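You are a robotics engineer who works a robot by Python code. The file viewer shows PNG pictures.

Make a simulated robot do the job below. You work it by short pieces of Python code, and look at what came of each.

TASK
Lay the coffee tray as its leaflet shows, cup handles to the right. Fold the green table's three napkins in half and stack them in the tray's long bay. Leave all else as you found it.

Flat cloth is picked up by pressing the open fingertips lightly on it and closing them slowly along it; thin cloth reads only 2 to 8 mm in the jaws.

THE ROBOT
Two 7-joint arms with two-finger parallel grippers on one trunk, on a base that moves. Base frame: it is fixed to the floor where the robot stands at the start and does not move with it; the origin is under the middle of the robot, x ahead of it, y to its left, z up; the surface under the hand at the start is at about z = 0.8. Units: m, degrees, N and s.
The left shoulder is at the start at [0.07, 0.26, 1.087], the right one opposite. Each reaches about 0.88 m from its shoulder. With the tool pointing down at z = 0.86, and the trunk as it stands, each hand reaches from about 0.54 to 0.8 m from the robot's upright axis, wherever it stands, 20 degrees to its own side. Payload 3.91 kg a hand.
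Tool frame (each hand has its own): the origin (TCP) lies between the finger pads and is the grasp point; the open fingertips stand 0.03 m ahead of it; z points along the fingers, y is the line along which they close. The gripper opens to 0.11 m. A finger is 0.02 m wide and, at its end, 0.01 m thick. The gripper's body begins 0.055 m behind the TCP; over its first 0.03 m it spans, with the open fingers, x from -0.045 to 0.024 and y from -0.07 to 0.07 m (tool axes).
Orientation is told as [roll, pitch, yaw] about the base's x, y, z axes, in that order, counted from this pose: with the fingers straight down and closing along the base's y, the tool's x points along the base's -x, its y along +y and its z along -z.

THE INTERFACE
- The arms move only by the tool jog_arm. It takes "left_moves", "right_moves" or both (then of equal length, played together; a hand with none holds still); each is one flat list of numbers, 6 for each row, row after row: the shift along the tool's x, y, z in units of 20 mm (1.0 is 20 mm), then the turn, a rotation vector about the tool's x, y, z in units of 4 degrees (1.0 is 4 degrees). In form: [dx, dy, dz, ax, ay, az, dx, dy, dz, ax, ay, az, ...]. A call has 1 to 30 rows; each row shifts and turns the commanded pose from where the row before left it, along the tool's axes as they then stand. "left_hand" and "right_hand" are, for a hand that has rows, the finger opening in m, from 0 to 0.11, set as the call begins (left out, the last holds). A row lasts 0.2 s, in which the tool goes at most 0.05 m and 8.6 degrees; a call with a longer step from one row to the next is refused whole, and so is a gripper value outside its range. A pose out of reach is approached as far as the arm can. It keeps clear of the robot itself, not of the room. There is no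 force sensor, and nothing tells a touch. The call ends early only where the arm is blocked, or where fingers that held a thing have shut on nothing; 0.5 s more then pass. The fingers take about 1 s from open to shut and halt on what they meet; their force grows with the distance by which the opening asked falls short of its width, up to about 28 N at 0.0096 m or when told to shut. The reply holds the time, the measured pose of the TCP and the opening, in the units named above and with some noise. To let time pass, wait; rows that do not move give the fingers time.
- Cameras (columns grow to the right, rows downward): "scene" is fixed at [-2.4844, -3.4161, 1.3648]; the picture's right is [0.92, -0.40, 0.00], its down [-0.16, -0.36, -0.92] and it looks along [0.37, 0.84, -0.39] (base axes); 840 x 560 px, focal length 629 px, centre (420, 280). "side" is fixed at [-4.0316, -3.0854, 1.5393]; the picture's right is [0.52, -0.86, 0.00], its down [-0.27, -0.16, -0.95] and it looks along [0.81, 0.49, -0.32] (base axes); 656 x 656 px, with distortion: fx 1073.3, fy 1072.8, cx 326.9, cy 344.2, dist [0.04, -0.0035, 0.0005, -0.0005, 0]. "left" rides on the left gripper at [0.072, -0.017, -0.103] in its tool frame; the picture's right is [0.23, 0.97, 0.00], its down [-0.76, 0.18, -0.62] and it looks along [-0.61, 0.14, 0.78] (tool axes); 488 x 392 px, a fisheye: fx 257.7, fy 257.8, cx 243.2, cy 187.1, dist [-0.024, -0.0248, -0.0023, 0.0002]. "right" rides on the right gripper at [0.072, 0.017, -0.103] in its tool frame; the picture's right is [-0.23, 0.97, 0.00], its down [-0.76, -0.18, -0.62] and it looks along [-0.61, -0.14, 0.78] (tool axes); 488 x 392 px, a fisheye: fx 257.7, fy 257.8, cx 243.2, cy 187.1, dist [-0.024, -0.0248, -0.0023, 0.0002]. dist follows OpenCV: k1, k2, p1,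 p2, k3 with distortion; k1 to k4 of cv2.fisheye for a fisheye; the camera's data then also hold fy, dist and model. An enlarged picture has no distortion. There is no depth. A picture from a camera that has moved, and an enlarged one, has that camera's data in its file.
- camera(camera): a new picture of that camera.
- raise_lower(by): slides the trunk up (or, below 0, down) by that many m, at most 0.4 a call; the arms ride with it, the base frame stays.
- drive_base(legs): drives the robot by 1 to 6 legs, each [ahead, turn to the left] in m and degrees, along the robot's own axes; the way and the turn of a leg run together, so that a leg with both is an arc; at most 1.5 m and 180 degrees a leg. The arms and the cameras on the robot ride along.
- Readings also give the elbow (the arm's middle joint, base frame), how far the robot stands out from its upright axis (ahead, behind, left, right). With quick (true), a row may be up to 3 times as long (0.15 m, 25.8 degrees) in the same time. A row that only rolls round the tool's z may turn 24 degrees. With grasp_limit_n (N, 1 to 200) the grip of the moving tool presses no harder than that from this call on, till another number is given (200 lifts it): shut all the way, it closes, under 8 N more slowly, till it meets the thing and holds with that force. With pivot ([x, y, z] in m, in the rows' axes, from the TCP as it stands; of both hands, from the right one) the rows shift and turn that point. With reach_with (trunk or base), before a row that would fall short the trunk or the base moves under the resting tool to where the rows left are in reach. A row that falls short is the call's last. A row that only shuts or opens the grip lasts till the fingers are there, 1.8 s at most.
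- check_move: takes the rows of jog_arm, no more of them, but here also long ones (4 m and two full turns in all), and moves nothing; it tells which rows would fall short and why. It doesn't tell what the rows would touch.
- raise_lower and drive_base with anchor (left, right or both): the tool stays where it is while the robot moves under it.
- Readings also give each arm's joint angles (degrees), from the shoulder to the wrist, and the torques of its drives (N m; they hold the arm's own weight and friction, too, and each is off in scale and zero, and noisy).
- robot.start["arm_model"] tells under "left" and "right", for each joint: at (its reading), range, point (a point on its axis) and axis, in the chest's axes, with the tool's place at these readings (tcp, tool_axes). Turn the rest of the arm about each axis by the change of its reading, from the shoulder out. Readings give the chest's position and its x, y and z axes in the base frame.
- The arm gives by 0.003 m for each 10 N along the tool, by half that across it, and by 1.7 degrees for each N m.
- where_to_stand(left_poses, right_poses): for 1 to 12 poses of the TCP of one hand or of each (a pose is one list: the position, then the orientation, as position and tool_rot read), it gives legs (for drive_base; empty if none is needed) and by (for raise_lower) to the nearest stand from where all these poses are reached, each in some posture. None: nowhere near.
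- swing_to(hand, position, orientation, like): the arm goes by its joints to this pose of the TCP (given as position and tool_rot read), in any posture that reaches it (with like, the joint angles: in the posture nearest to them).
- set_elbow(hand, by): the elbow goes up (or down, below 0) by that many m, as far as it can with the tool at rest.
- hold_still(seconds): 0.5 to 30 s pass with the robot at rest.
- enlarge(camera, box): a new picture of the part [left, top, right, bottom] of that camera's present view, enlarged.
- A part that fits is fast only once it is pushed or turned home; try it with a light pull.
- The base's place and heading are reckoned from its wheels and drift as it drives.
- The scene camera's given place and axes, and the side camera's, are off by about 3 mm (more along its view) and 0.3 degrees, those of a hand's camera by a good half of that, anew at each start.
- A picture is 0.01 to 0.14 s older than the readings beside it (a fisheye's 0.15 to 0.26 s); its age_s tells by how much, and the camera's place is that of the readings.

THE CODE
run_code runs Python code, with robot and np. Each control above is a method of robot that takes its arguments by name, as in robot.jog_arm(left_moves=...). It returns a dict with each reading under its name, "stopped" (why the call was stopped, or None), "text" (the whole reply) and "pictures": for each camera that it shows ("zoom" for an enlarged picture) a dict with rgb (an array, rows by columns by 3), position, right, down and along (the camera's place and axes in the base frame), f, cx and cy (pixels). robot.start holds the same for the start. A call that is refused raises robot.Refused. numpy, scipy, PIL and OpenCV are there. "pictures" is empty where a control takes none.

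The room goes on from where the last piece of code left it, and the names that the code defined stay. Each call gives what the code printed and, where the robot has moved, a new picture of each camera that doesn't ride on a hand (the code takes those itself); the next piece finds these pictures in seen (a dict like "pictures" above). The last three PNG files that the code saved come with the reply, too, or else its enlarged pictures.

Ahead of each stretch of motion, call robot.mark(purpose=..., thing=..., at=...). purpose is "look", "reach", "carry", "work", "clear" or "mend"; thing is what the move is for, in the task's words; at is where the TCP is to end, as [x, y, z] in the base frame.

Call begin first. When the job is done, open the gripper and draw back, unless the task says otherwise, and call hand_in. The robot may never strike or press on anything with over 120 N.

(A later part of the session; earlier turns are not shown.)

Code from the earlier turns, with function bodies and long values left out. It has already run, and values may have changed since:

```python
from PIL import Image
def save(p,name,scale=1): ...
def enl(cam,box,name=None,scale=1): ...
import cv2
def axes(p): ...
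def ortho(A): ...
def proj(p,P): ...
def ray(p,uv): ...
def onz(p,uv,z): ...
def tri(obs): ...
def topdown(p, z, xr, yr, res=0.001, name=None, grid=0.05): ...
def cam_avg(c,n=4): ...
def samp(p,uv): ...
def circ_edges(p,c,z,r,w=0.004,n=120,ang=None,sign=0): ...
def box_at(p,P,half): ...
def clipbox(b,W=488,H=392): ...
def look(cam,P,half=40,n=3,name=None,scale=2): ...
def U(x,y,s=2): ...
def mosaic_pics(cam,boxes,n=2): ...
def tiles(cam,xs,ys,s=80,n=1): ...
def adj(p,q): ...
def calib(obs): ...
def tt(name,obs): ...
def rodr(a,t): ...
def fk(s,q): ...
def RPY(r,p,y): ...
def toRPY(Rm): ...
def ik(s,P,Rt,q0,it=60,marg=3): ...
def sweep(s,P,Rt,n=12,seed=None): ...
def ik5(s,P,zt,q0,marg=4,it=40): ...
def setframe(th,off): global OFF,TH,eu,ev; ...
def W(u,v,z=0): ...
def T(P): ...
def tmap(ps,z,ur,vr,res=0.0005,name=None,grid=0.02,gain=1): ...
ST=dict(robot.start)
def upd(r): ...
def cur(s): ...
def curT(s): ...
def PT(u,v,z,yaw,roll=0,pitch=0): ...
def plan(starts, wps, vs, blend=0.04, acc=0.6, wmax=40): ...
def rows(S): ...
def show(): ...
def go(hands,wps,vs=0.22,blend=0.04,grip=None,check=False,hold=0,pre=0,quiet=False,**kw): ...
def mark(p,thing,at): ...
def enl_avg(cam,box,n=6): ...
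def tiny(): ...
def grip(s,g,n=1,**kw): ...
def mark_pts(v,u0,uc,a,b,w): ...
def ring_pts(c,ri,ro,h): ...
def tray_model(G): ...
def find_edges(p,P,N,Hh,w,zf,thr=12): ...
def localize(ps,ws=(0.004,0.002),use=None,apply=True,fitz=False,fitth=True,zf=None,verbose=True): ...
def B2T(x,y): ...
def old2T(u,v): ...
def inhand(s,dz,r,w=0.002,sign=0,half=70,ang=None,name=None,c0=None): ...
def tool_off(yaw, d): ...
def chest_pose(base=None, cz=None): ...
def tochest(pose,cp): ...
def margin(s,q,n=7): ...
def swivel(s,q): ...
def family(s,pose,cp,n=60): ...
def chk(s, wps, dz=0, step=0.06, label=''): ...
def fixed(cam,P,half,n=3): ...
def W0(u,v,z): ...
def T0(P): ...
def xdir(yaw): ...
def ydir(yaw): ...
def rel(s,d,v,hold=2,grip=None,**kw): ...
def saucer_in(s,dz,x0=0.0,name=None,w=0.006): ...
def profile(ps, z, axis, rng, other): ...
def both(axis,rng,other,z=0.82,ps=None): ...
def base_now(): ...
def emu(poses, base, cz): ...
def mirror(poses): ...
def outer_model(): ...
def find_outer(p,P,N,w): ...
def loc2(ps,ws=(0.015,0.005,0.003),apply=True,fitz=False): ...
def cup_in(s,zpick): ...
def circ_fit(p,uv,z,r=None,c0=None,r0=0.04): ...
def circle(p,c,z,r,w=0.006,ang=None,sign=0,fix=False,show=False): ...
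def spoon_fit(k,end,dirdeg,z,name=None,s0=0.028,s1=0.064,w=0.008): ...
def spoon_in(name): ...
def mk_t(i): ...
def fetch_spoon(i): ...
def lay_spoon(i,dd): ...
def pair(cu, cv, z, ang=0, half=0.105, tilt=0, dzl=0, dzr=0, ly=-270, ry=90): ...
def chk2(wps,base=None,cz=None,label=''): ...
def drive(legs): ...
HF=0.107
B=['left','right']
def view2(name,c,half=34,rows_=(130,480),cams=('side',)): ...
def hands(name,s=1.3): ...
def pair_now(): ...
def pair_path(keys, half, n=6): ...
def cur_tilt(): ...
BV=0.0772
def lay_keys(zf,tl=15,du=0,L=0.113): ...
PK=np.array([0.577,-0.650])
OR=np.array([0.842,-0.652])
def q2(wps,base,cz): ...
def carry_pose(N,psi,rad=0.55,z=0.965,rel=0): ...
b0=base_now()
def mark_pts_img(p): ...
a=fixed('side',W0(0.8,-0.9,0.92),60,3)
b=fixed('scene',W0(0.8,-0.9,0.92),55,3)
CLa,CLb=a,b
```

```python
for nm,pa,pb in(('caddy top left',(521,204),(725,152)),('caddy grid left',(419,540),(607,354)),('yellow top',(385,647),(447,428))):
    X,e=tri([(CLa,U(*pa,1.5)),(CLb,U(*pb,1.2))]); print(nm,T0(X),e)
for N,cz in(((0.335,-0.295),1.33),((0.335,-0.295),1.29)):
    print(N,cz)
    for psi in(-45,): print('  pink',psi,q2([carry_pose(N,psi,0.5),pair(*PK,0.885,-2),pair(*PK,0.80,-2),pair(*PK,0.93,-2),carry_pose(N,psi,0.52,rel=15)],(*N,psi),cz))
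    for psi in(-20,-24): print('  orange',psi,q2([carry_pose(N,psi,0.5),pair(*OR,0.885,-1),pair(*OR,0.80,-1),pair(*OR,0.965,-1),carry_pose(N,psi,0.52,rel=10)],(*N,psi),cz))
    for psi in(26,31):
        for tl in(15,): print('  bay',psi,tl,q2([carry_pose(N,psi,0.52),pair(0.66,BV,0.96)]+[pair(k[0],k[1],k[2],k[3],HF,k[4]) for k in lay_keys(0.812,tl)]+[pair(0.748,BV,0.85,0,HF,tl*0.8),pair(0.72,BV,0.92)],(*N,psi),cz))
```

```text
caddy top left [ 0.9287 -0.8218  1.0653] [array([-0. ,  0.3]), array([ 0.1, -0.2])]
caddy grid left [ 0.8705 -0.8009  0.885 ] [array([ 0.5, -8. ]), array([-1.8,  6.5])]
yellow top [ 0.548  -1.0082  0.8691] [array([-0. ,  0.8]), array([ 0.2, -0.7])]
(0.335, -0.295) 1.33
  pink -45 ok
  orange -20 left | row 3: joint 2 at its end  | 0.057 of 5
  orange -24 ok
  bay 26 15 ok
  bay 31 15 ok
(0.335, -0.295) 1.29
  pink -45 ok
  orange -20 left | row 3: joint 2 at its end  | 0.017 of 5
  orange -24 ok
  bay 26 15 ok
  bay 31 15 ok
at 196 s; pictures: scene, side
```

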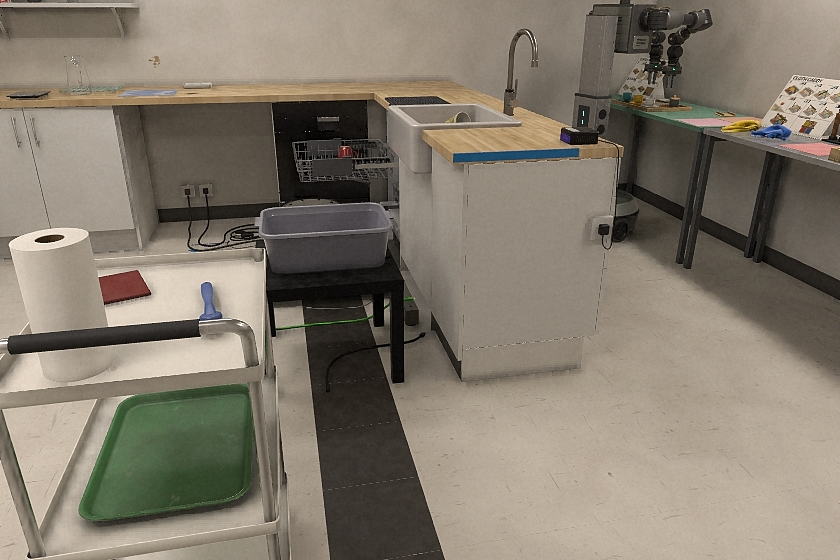

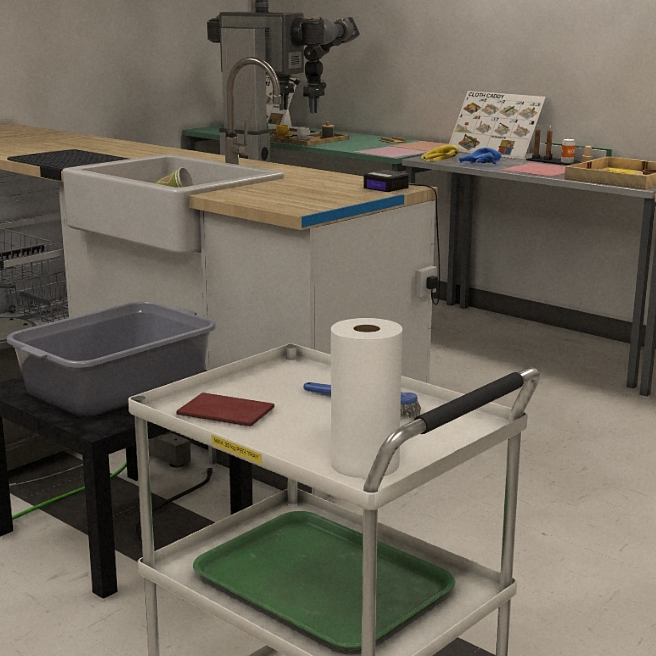

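```python
b0=base_now(); N=np.array([0.335,-0.297]); d=N-np.array(b0[:2]); hd=np.degrees(np.arctan2(d[1],d[0])); Ld=np.linalg.norm(d)
t2=-45-hd+2.5; legs=[[0,hd-2.5-b0[2]-1.5],[Ld-0.05,0],[0.05,t2]]; print(legs)
mark('reach','pink napkin',W(*PK,0.832))
drive(legs); print(base_now(),pair_now())
wp=pair_path([(PK[0]+0.03,PK[1]+0.01,0.905,-8,0),(PK[0],PK[1],0.885,-2,0)],HF)
r=go(B,wp,check=True)
if 'every row' in r['text']:
    go(B,wp,vs=0.2,blend=0.03,hold=2,grip=0.06)
    def napkin_views(C,name='a.png'):
        vl=[look('left',W(C[0]+du,C[1]+dv,0.803),55,n=2) for du,dv in[(-0.11,0.12),(0.11,0.12),(0,0.12),(-0.11,0.04),(0.11,0.04)]]
        vr=[look('right',W(C[0]+du,C[1]+dv,0.803),55,n=2) for du,dv in[(-0.11,-0.12),(0.11,-0.12),(0,-0.12),(-0.11,-0.04),(0.11,-0.04)]]
        u0=round(C[0],2); v0=round(C[1],2)
        tmap(vl+[cam_avg('left',1)],0.8025,(u0-0.15,u0+0.15),(v0+0.02,v0+0.16),res=0.0004,name=name,grid=0.01); a=np.array(Image.open(name))
        tmap(vr+[cam_avg('right',1)],0.804,(u0-0.15,u0+0.15),(v0-0.16,v0-0.02),res=0.0004,name=name,grid=0.01); b=np.array(Image.open(name))
        Image.fromarray(np.hstack([a,b])).save(name); return vl,vr
    vl,vr=napkin_views(PK)
```

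```text
[[0, np.float64(-80.63680498961767)], [np.float64(0.1574975493517673), 0], [0.05, np.float64(21.043558957861258)]]
(np.float64(0.3344565204019182), np.float64(-0.29038506610570197), np.float64(-44.57470415777428)) [  0.7487  -0.5921   0.9203 -57.8114   0.107 ]
10 rows: every row is in reach
left T [   0.5808   -0.543     0.915    -0.2      -0.1    -271.9992] gap 0.0602 q [83.0, -6.6, -115.2, 106.1, -68.5, -13.3, -25.6]
right T [ 0.5735 -0.7573  0.9149 -0.1    -0.1    88.0008] gap 0.0602 q [89.6, 18.0, -123.0, 96.4, -56.9, -3.8, 34.8]
t 205.0 base [0.2757, -0.3423, -55.4] chest z 1.3295 stopped None
at 205 s; pictures: scene, side, a.png
```

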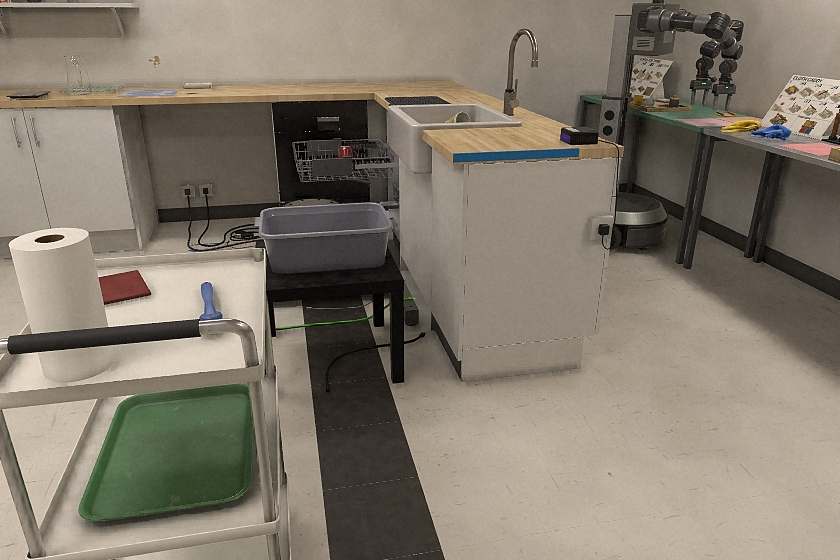

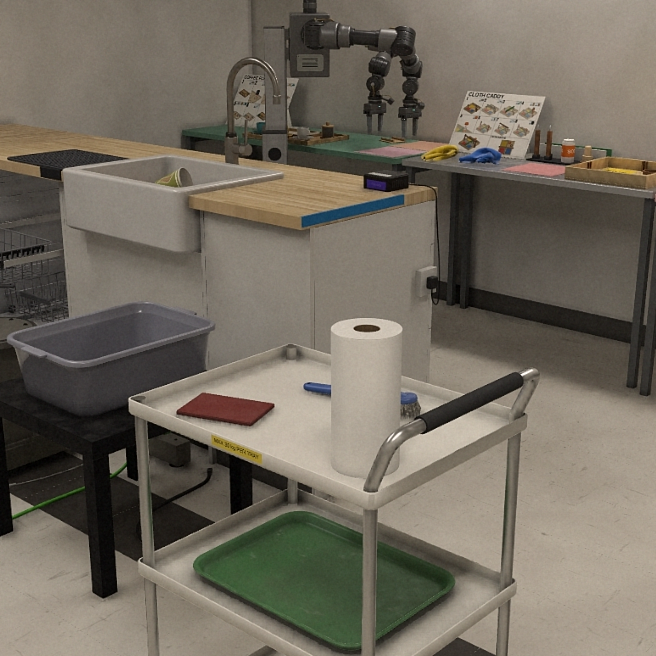

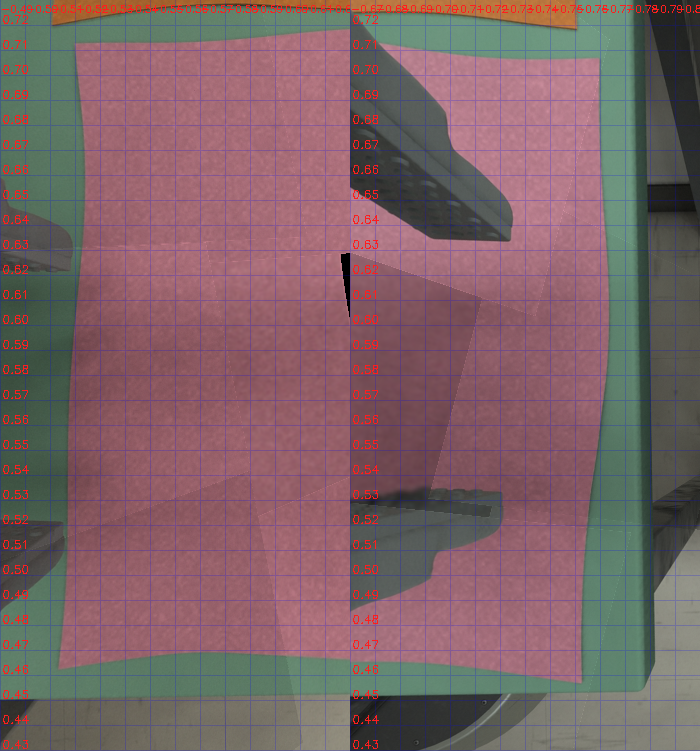

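```python
PK=np.array([0.5865,-0.6443]); HF=0.1058; AN=-1.46
def press(C,AN,HF,**k):
    go(B,[pair(*C,0.83,AN,HF,**k),pair(*C,0.808,AN,HF,**k)],vs=[0.1,0.05],blend=0.01,quiet=True)
    tq0=[np.array(ST[s+'_joint torques']) for s in B]
    go(B,[pair(*C,0.7998,AN,HF,**k)],vs=0.015,hold=1)
    dt=[np.array(ST[s+'_joint torques'])-t for s,t in zip(B,tq0)]; print(dt); return dt
dt=press(PK,AN,HF)
if all(0.8306<cur(s)[2]<0.833 for s in B) and all(d[0]<-1 for d in dt):
    mark('work','pink napkin',W(*PK,0.8315))
    grip(B,0.0,grasp_limit_n=15)
    if max(ST[s+'_finger_gap'] for s in B)>0.008: grip(B,0.0)
    show()
vl,vr=napkin_views(PK,'b.png'); view2('a.png',(0.58,-0.65,0.82),rows_=(230,450))
```

```text
left T [   0.5883   -0.538     0.8314   -0.1       0.5    -271.4992] gap 0.0602 q [73.5, -5.5, -121.4, 95.7, -61.6, -19.6, -36.0]
right T [ 0.5841 -0.7499  0.8318  0.      0.4    88.6008] gap 0.0602 q [79.6, 13.2, -125.2, 83.5, -51.9, -6.4, 28.3]
t 207.7 base [0.2757, -0.3423, -55.4] chest z 1.3297 stopped None
[array([-4.14, -1.24, -1.26, -0.23,  0.  ,  0.23, -0.01]), array([-1.43,  0.16, -0.58, -0.01, -0.03, -0.08, -0.05])]
gap [0.0022, 0.0022] t 211.5 None
left T [   0.5864   -0.538     0.8315    0.4       0.4    -271.4992] gap 0.0022 q [73.4, -5.4, -121.2, 95.7, -61.4, -19.3, -36.2]
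right T [ 0.5841 -0.7494  0.8317  0.2     0.2    88.5008] gap 0.0022 q [79.6, 13.1, -125.0, 83.3, -52.2, -6.0, 28.2]
t 211.5 base [0.2757, -0.3423, -55.4] chest z 1.3295 stopped None
at 212 s; pictures: scene, side, b.png, a.png
```

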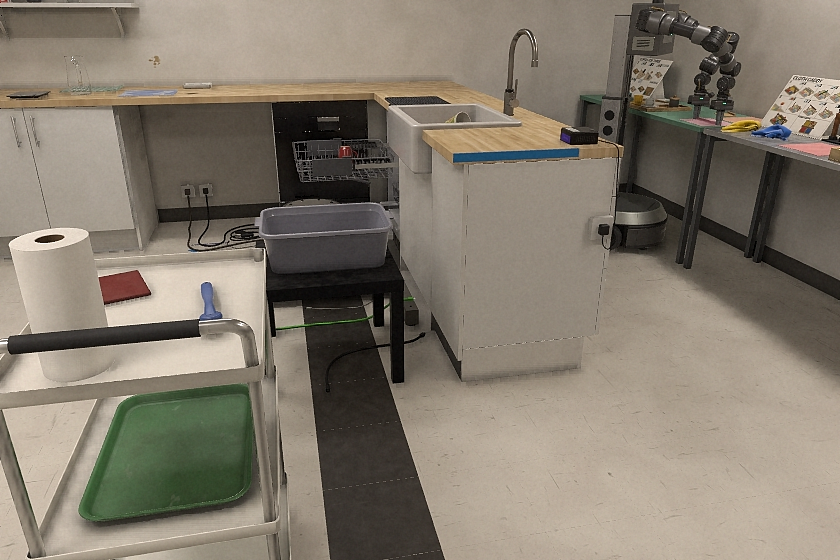

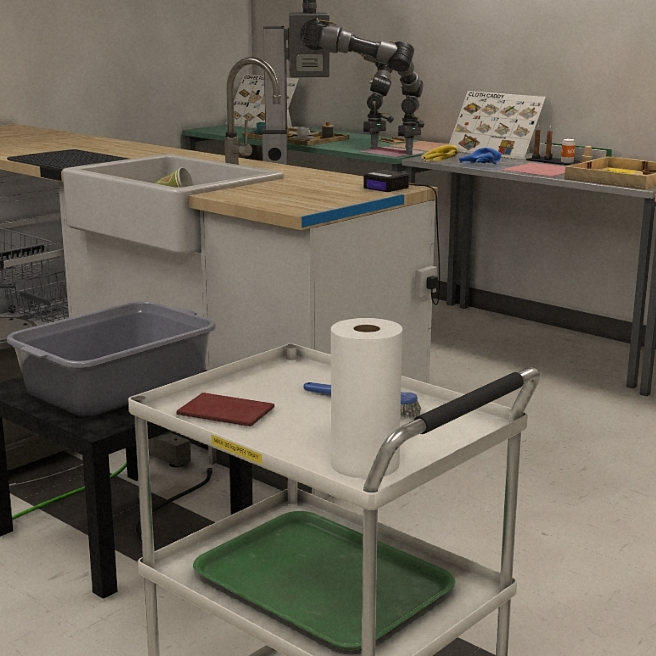

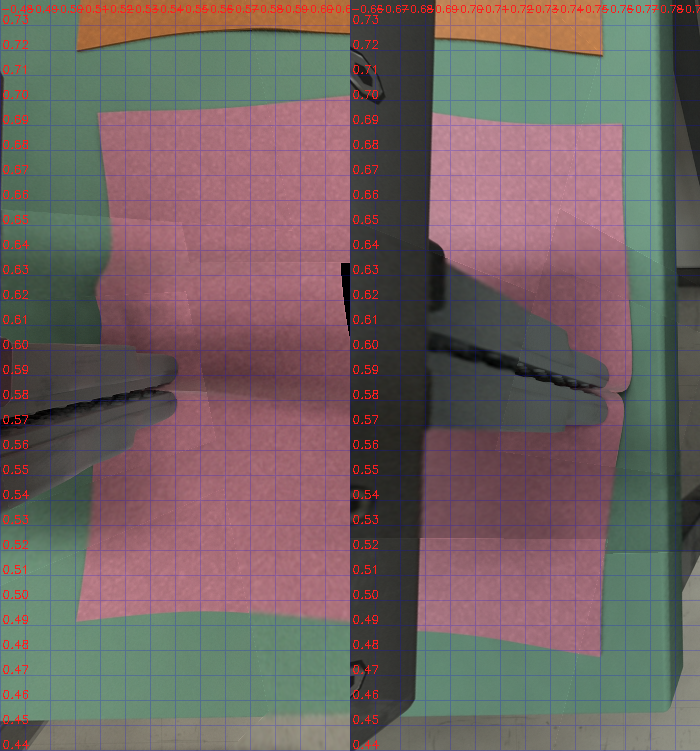

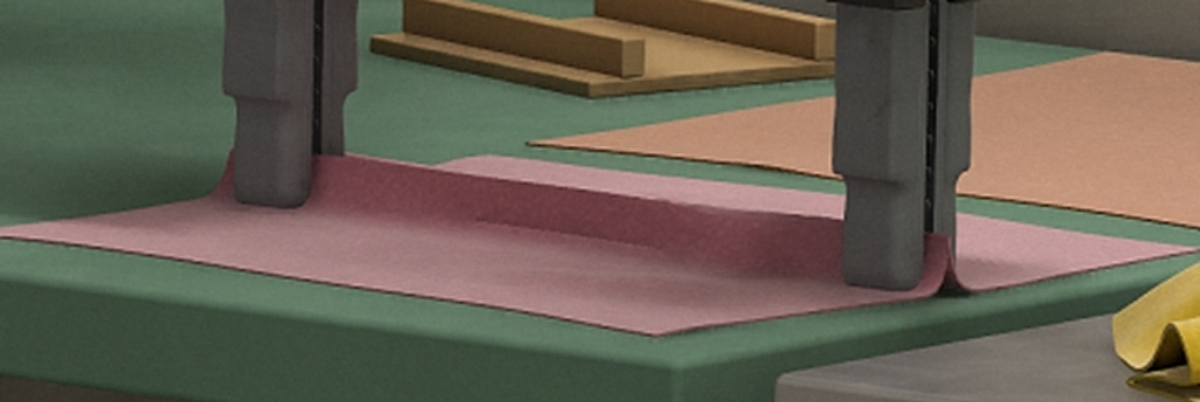

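```python
c=cur('left'); k=look('left',W(0.59,-0.555,0.81),55,n=3); k2=look('left',W(0.585,-0.61,0.81),55,n=3)
Image.fromarray(np.clip(np.hstack([k['rgb'],k2['rgb']])*1.3,0,255).astype(np.uint8)).save('a.png')
a=fixed('scene',W0(0.58,-0.62,0.82),22,4); Image.fromarray(a['rgb'][150:420].astype(np.uint8)).resize((1260,405),Image.LANCZOS).save('b.png')
```

```text
at 212 s; pictures: a.png, b.png
```

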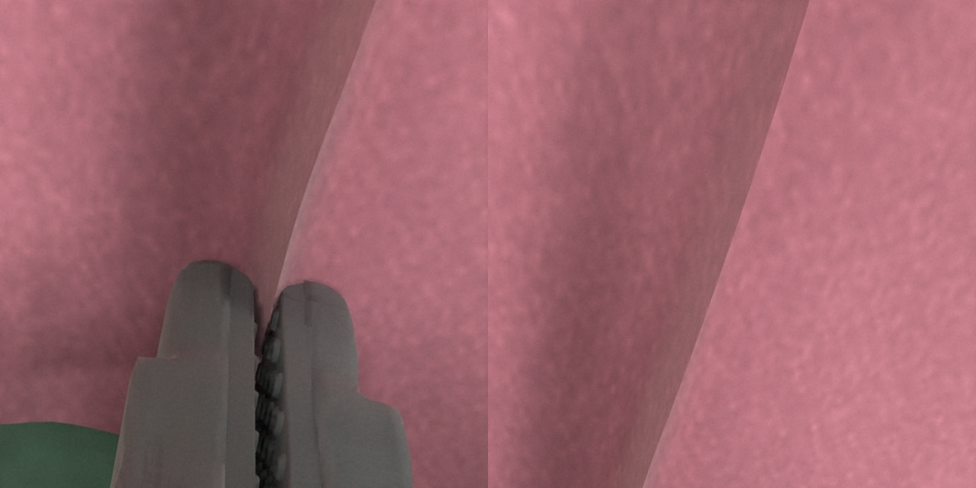

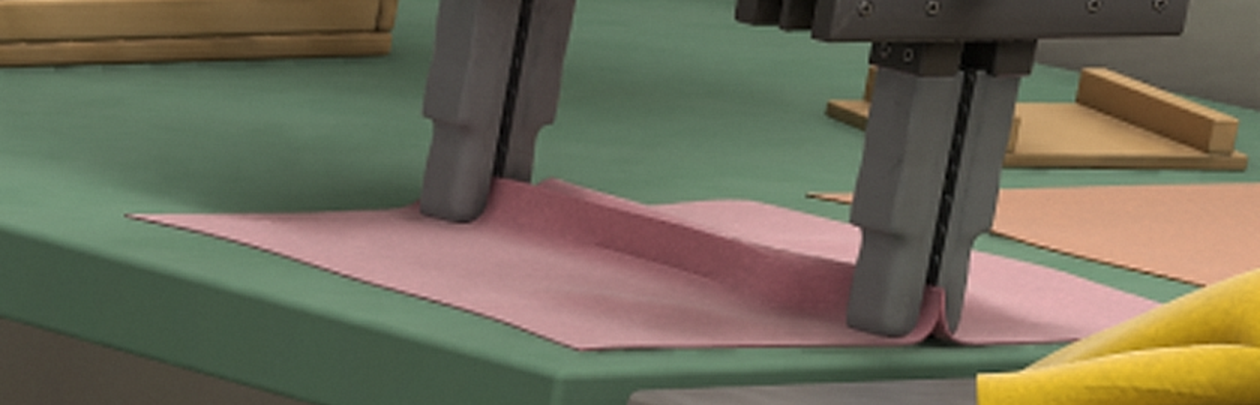

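```python
import inspect
show()
```

```text
left T [   0.5864   -0.538     0.8315    0.4       0.4    -271.4992] gap 0.0022 q [73.4, -5.4, -121.2, 95.7, -61.4, -19.3, -36.2]
right T [ 0.5841 -0.7494  0.8317  0.2     0.2    88.5008] gap 0.0022 q [79.6, 13.1, -125.0, 83.3, -52.2, -6.0, 28.2]
t 211.5 base [0.2757, -0.3423, -55.4] chest z 1.3295 stopped None
at 212 s; pictures: none, as the robot has not moved
```

```python
hands('a.png',1.4)
vl,vr=napkin_views(PK,'b.png')
view2('c.png',(0.58,-0.645,0.82),half=40,rows_=(180,460),cams=('side','scene'))
```

```text
at 212 s; pictures: a.png, b.png, c.png
```

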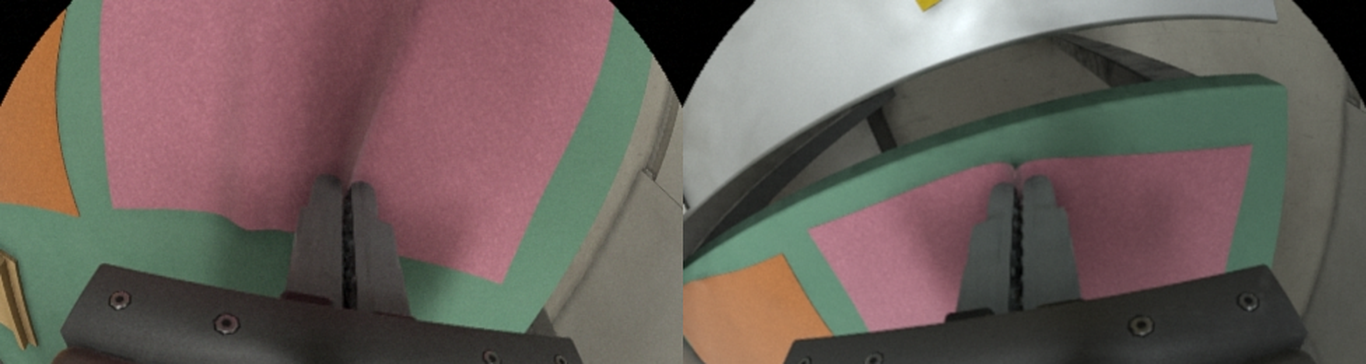

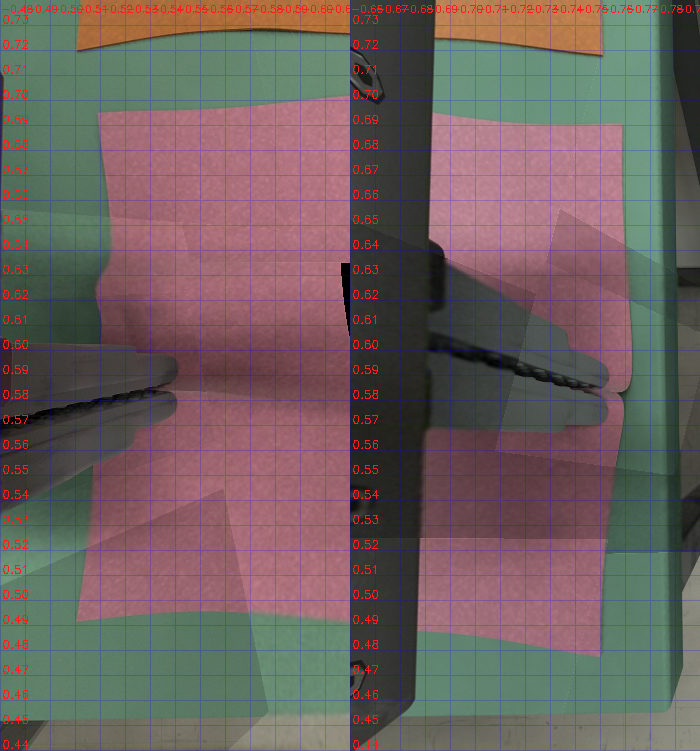

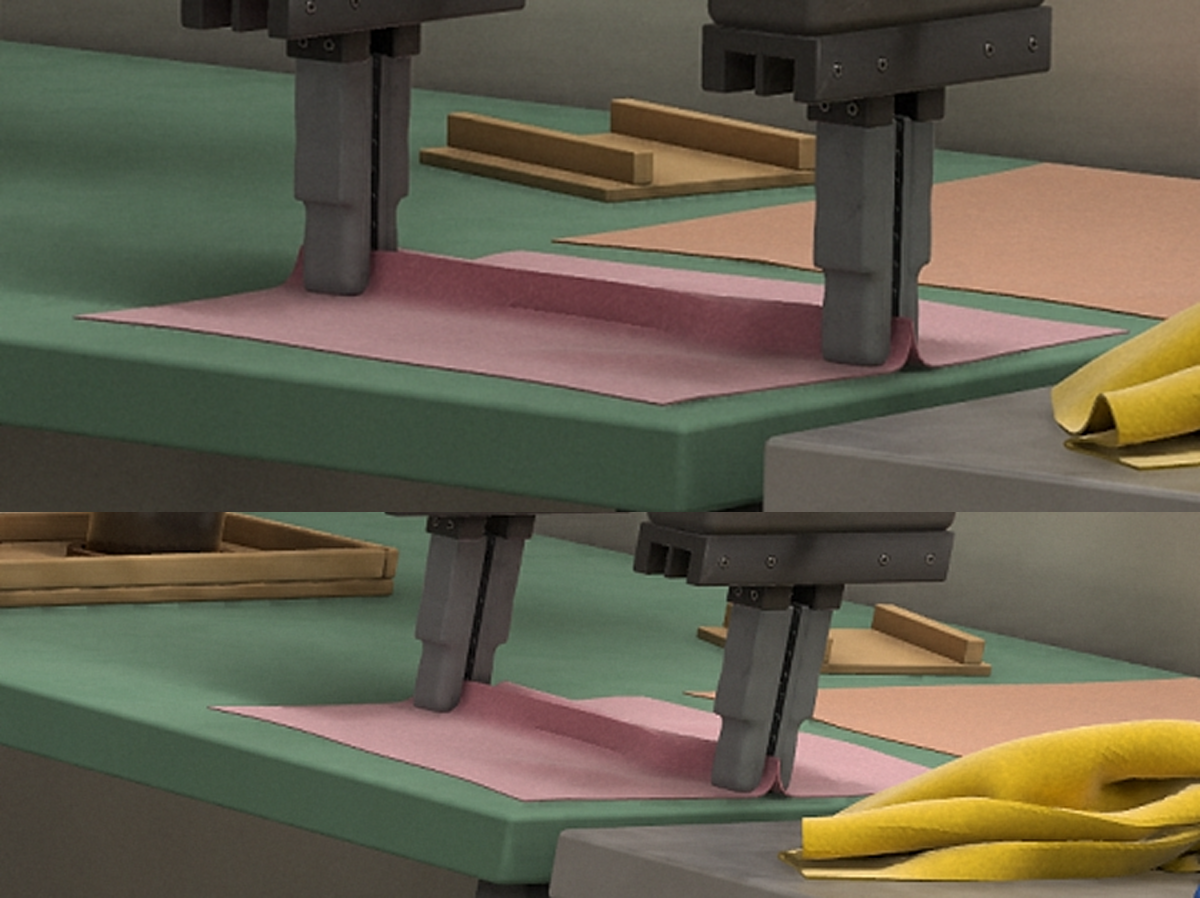

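```python
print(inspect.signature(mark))
mark('mend','pink napkin',cur('left')[:3])
print([np.round(ST[s+'_joint torques'],1) for s in B])
grip('left',0.06)
r=robot.hold_still(seconds=0.5); upd(r)
print([np.round(ST[s+'_joint torques'],1) for s in B]); show()
hands('a.png',1.4)
vl,vr=napkin_views(PK,'b.png')
view2('c.png',(0.58,-0.645,0.82),half=40,rows_=(180,460),cams=('side','scene'))
```

```text
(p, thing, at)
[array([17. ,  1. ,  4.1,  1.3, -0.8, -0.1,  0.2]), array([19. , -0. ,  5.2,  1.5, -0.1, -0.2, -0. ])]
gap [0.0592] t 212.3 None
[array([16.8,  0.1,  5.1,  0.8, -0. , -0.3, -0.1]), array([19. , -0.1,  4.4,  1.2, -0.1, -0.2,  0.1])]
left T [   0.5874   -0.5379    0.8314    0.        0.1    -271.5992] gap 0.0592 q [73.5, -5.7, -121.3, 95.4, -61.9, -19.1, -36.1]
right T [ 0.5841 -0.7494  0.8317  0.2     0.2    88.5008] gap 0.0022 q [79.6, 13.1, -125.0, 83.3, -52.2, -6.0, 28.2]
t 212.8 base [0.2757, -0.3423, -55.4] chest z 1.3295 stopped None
at 213 s; pictures: scene, side, a.png, b.png, c.png
```

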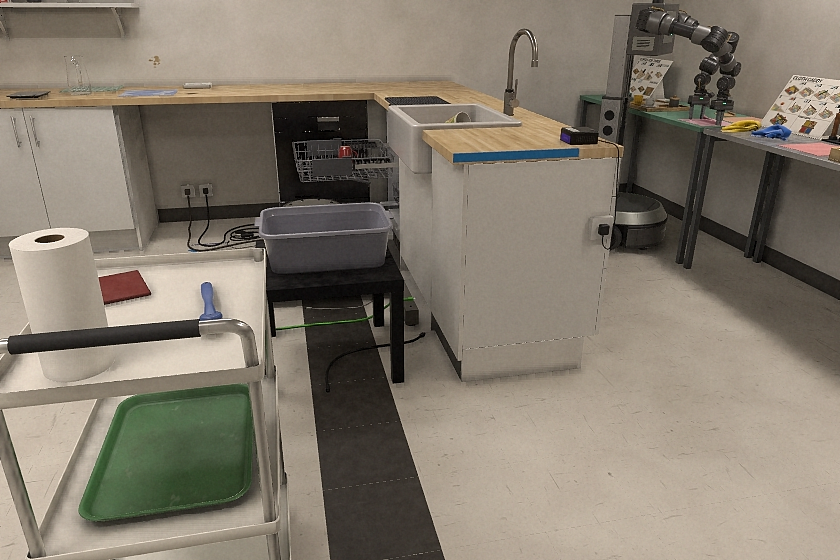

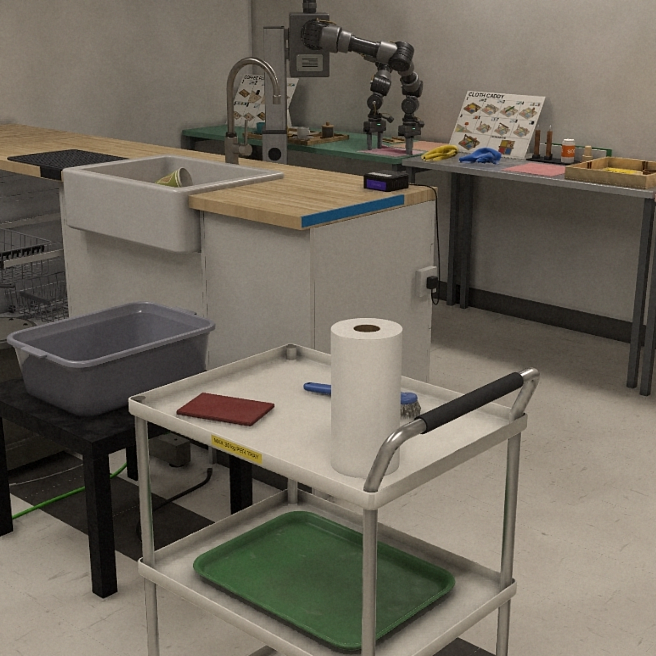

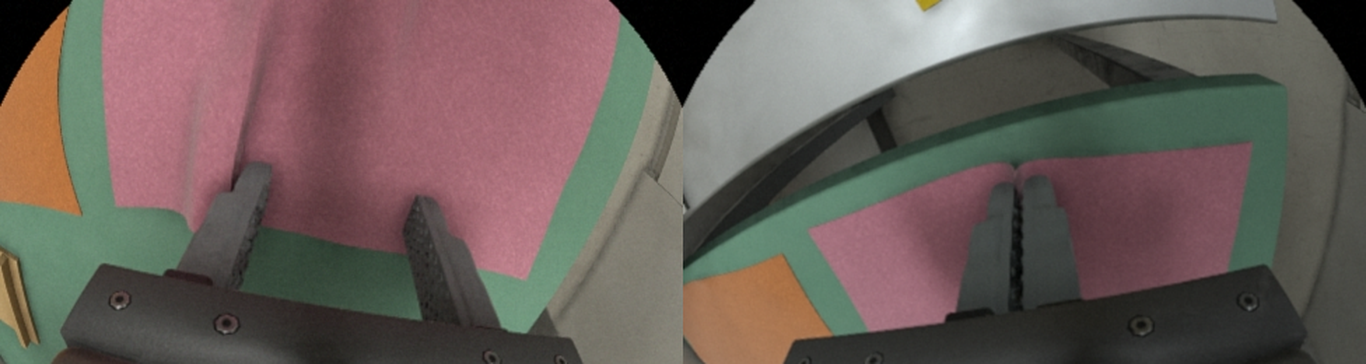

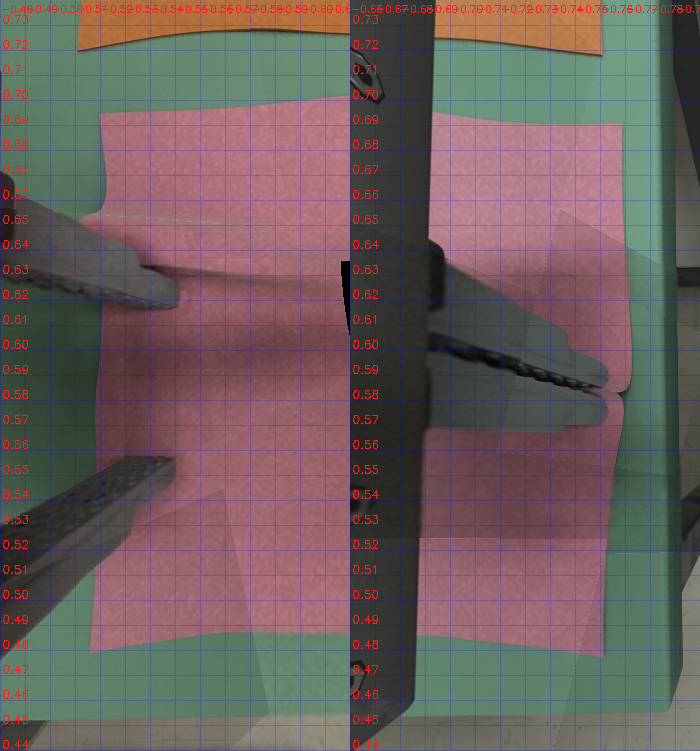

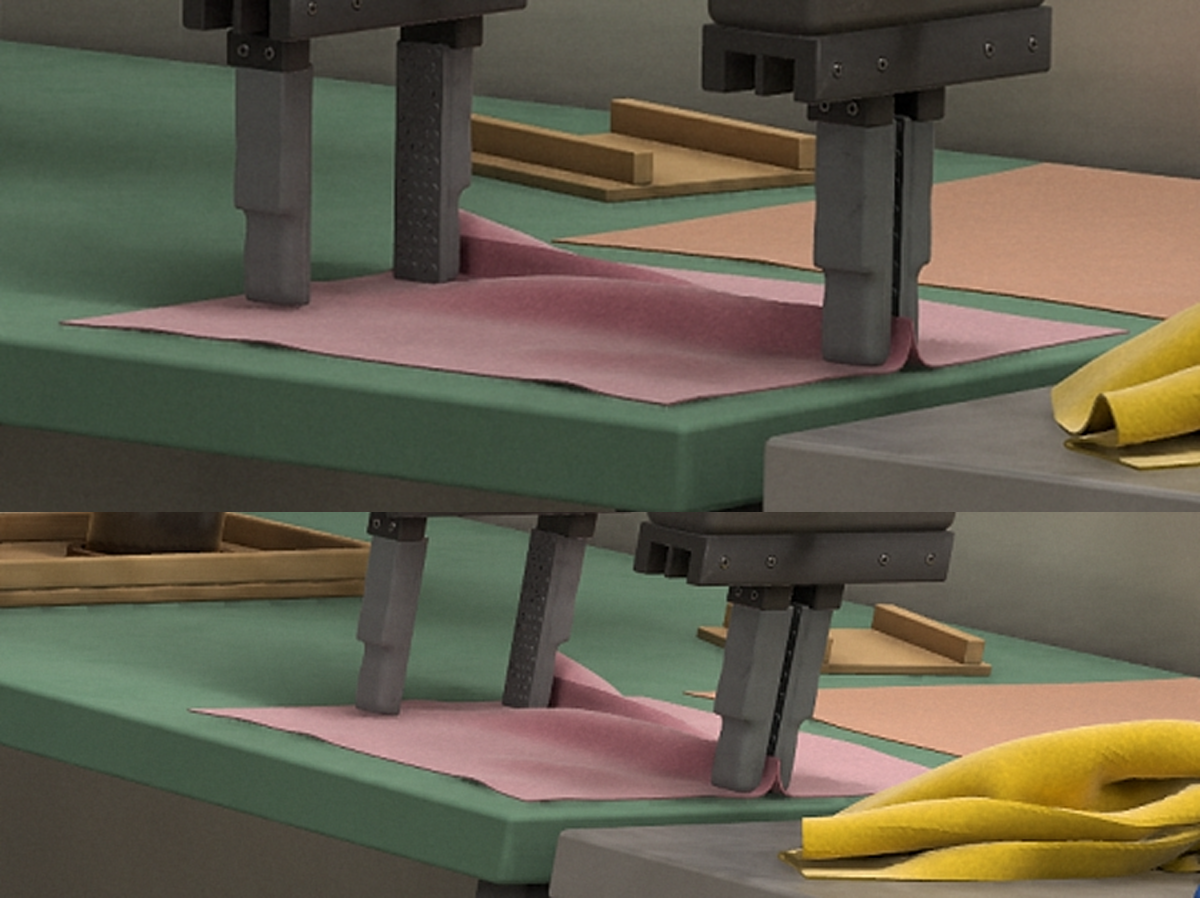

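```python
mark('mend','pink napkin',W(0.605,-0.538,0.836))
go('left',[PT(0.5874,-0.538,0.8375,-271.5)],vs=0.03,quiet=True)
go('left',[PT(0.605,-0.5385,0.8355,-271.5)],vs=0.03,grip=0.044,hold=2)
print([np.round(ST[s+'_joint torques'],1) for s in B])
hands('a.png',1.4)
vl,vr=napkin_views(PK,'b.png')
view2('c.png',(0.58,-0.645,0.82),half=40,rows_=(180,460),cams=('side','scene'))
```

```text
left T [   0.605    -0.5391    0.836     0.3       0.1    -271.4992] gap 0.0438 q [74.6, -3.5, -120.9, 95.8, -61.3, -18.1, -38.1]
right T [ 0.5842 -0.7495  0.8317  0.3     0.2    88.5008] gap 0.0022 q [79.6, 13.1, -125.0, 83.3, -52.2, -6.0, 28.2]
t 214.7 base [0.2757, -0.3423, -55.4] chest z 1.3295 stopped None
[array([19.3, -0.7,  6.4,  2.2,  0.2,  0.1, -0.1]), array([18.6, -0.7,  5.3,  1.2,  0. , -0.2, -0. ])]
at 215 s; pictures: scene, side, a.png, b.png, c.png
```

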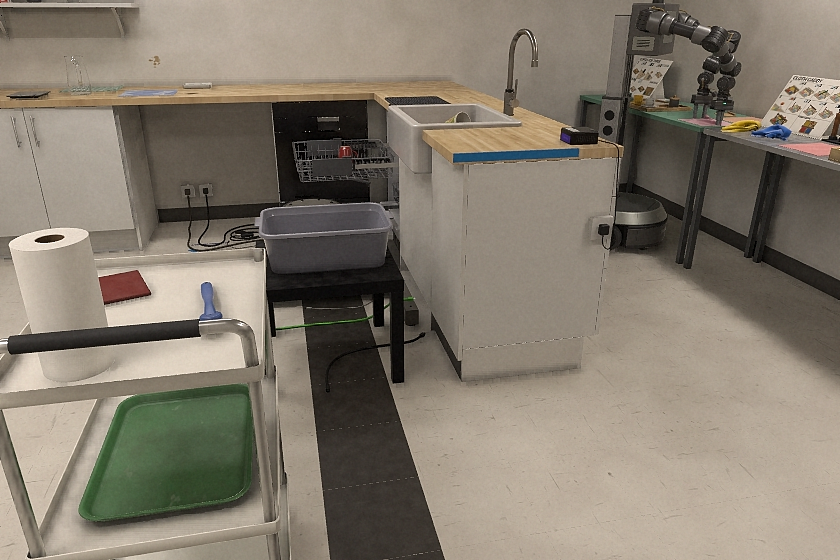

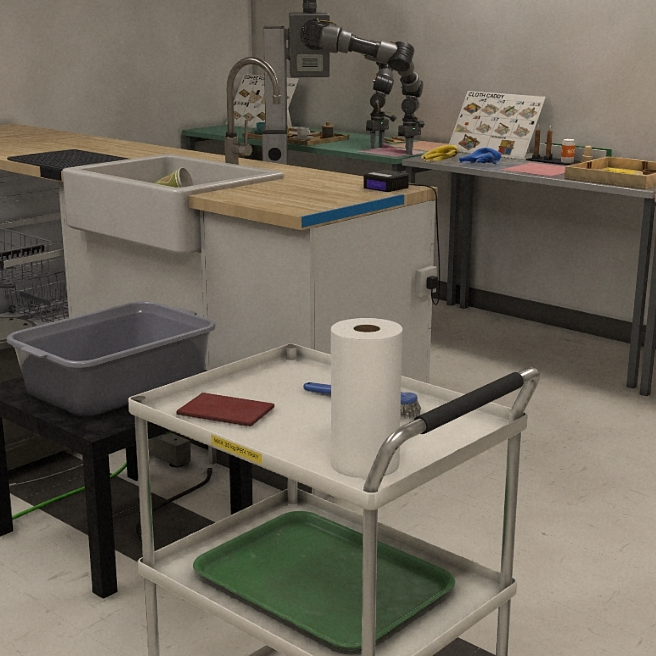

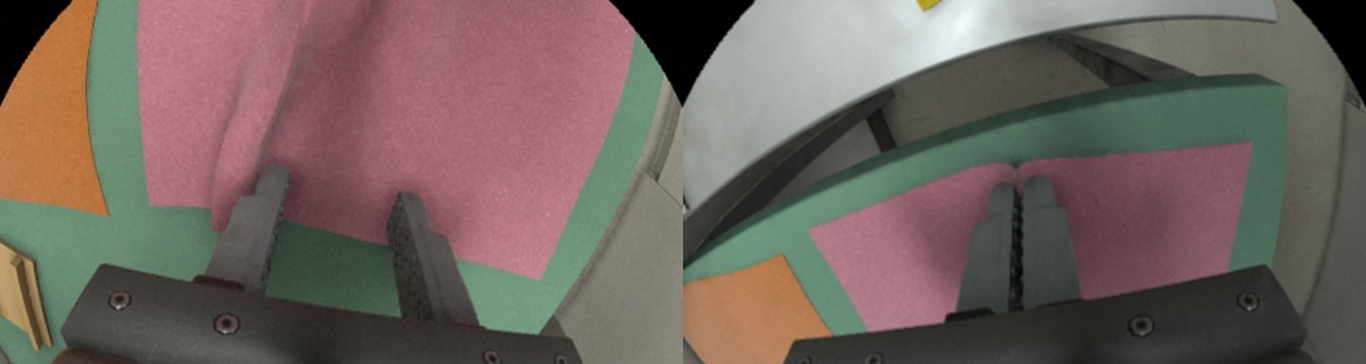

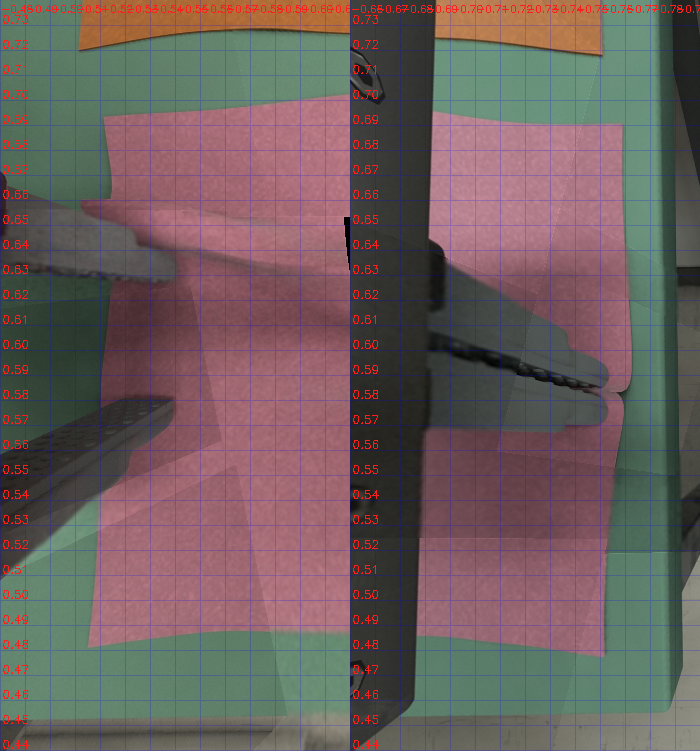

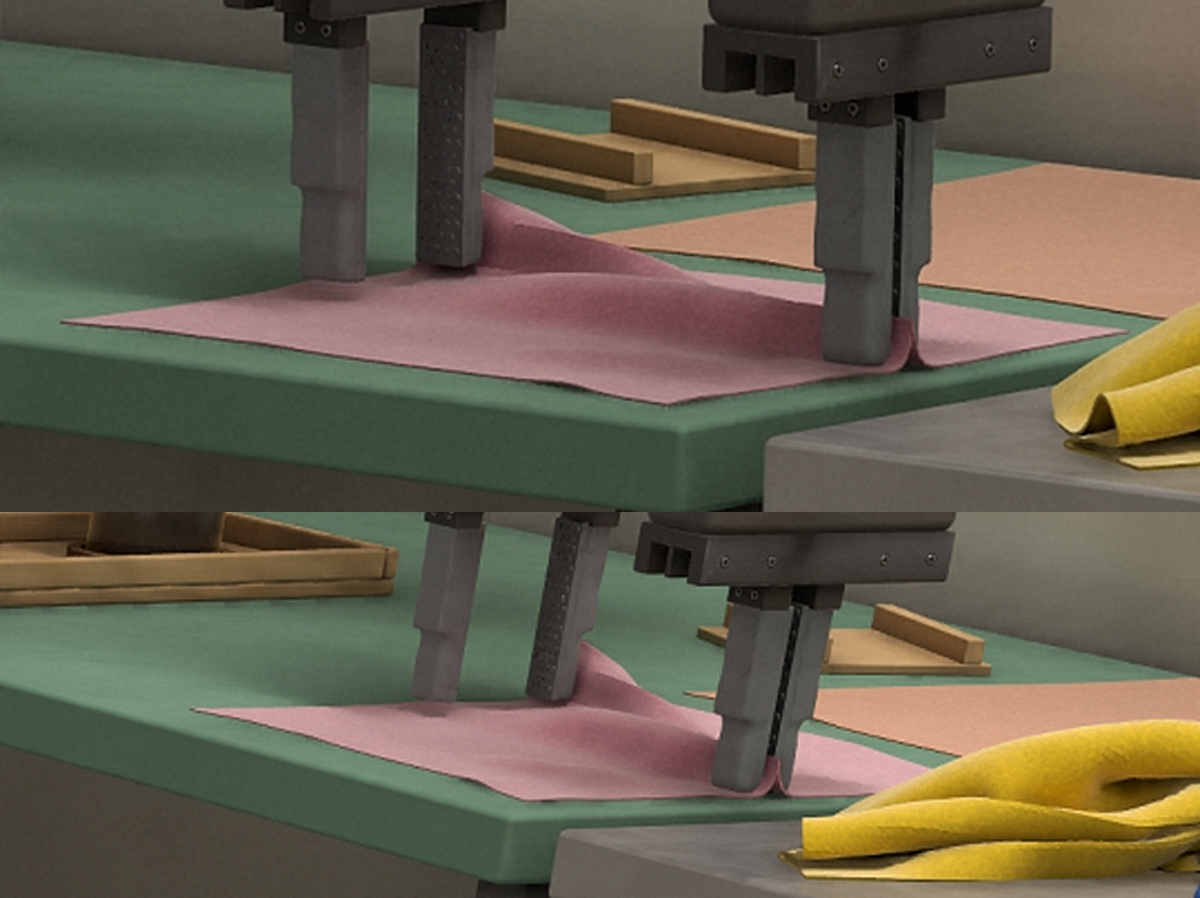

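```python
mark('mend','pink napkin',W(0.608,-0.5385,0.8315))
t0=np.array(ST['left_joint torques'])
go('left',[PT(0.608,-0.5385,0.834,-271.5),PT(0.608,-0.5385,0.8298,-271.5)],vs=[0.02,0.012],blend=0.001,hold=1)
print(np.round(np.array(ST['left_joint torques'])-t0,1))
grip('left',0.024,grasp_limit_n=15)
show()
hands('a.png',1.4)
vl,vr=napkin_views(PK,'b.png')
view2('c.png',(0.58,-0.645,0.82),half=40,rows_=(180,460),cams=('side','scene'))
```

```text
left T [   0.6076   -0.5382    0.8314   -0.1       0.2    -271.4992] gap 0.0438 q [74.2, -3.4, -121.4, 95.2, -60.9, -18.6, -38.7]
right T [ 0.5842 -0.7494  0.8317  0.3     0.2    88.5008] gap 0.0022 q [79.6, 13.1, -125.0, 83.2, -52.2, -6.0, 28.2]
t 215.6 base [0.2757, -0.3423, -55.4] chest z 1.3296 stopped None
[-2.5  0.7 -1.  -0.6  0.2  0.   0.1]
gap [0.0243] t 217.0 None
left T [   0.6078   -0.5386    0.8314   -0.1       0.     -271.4992] gap 0.0243 q [74.2, -3.5, -121.3, 94.9, -61.0, -18.2, -38.8]
right T [ 0.5842 -0.7494  0.8317  0.3     0.2    88.5008] gap 0.0022 q [79.6, 13.1, -125.0, 83.3, -52.2, -6.0, 28.2]
t 217.0 base [0.2757, -0.3423, -55.4] chest z 1.3295 stopped None
at 217 s; pictures: scene, side, a.png, b.png, c.png
```

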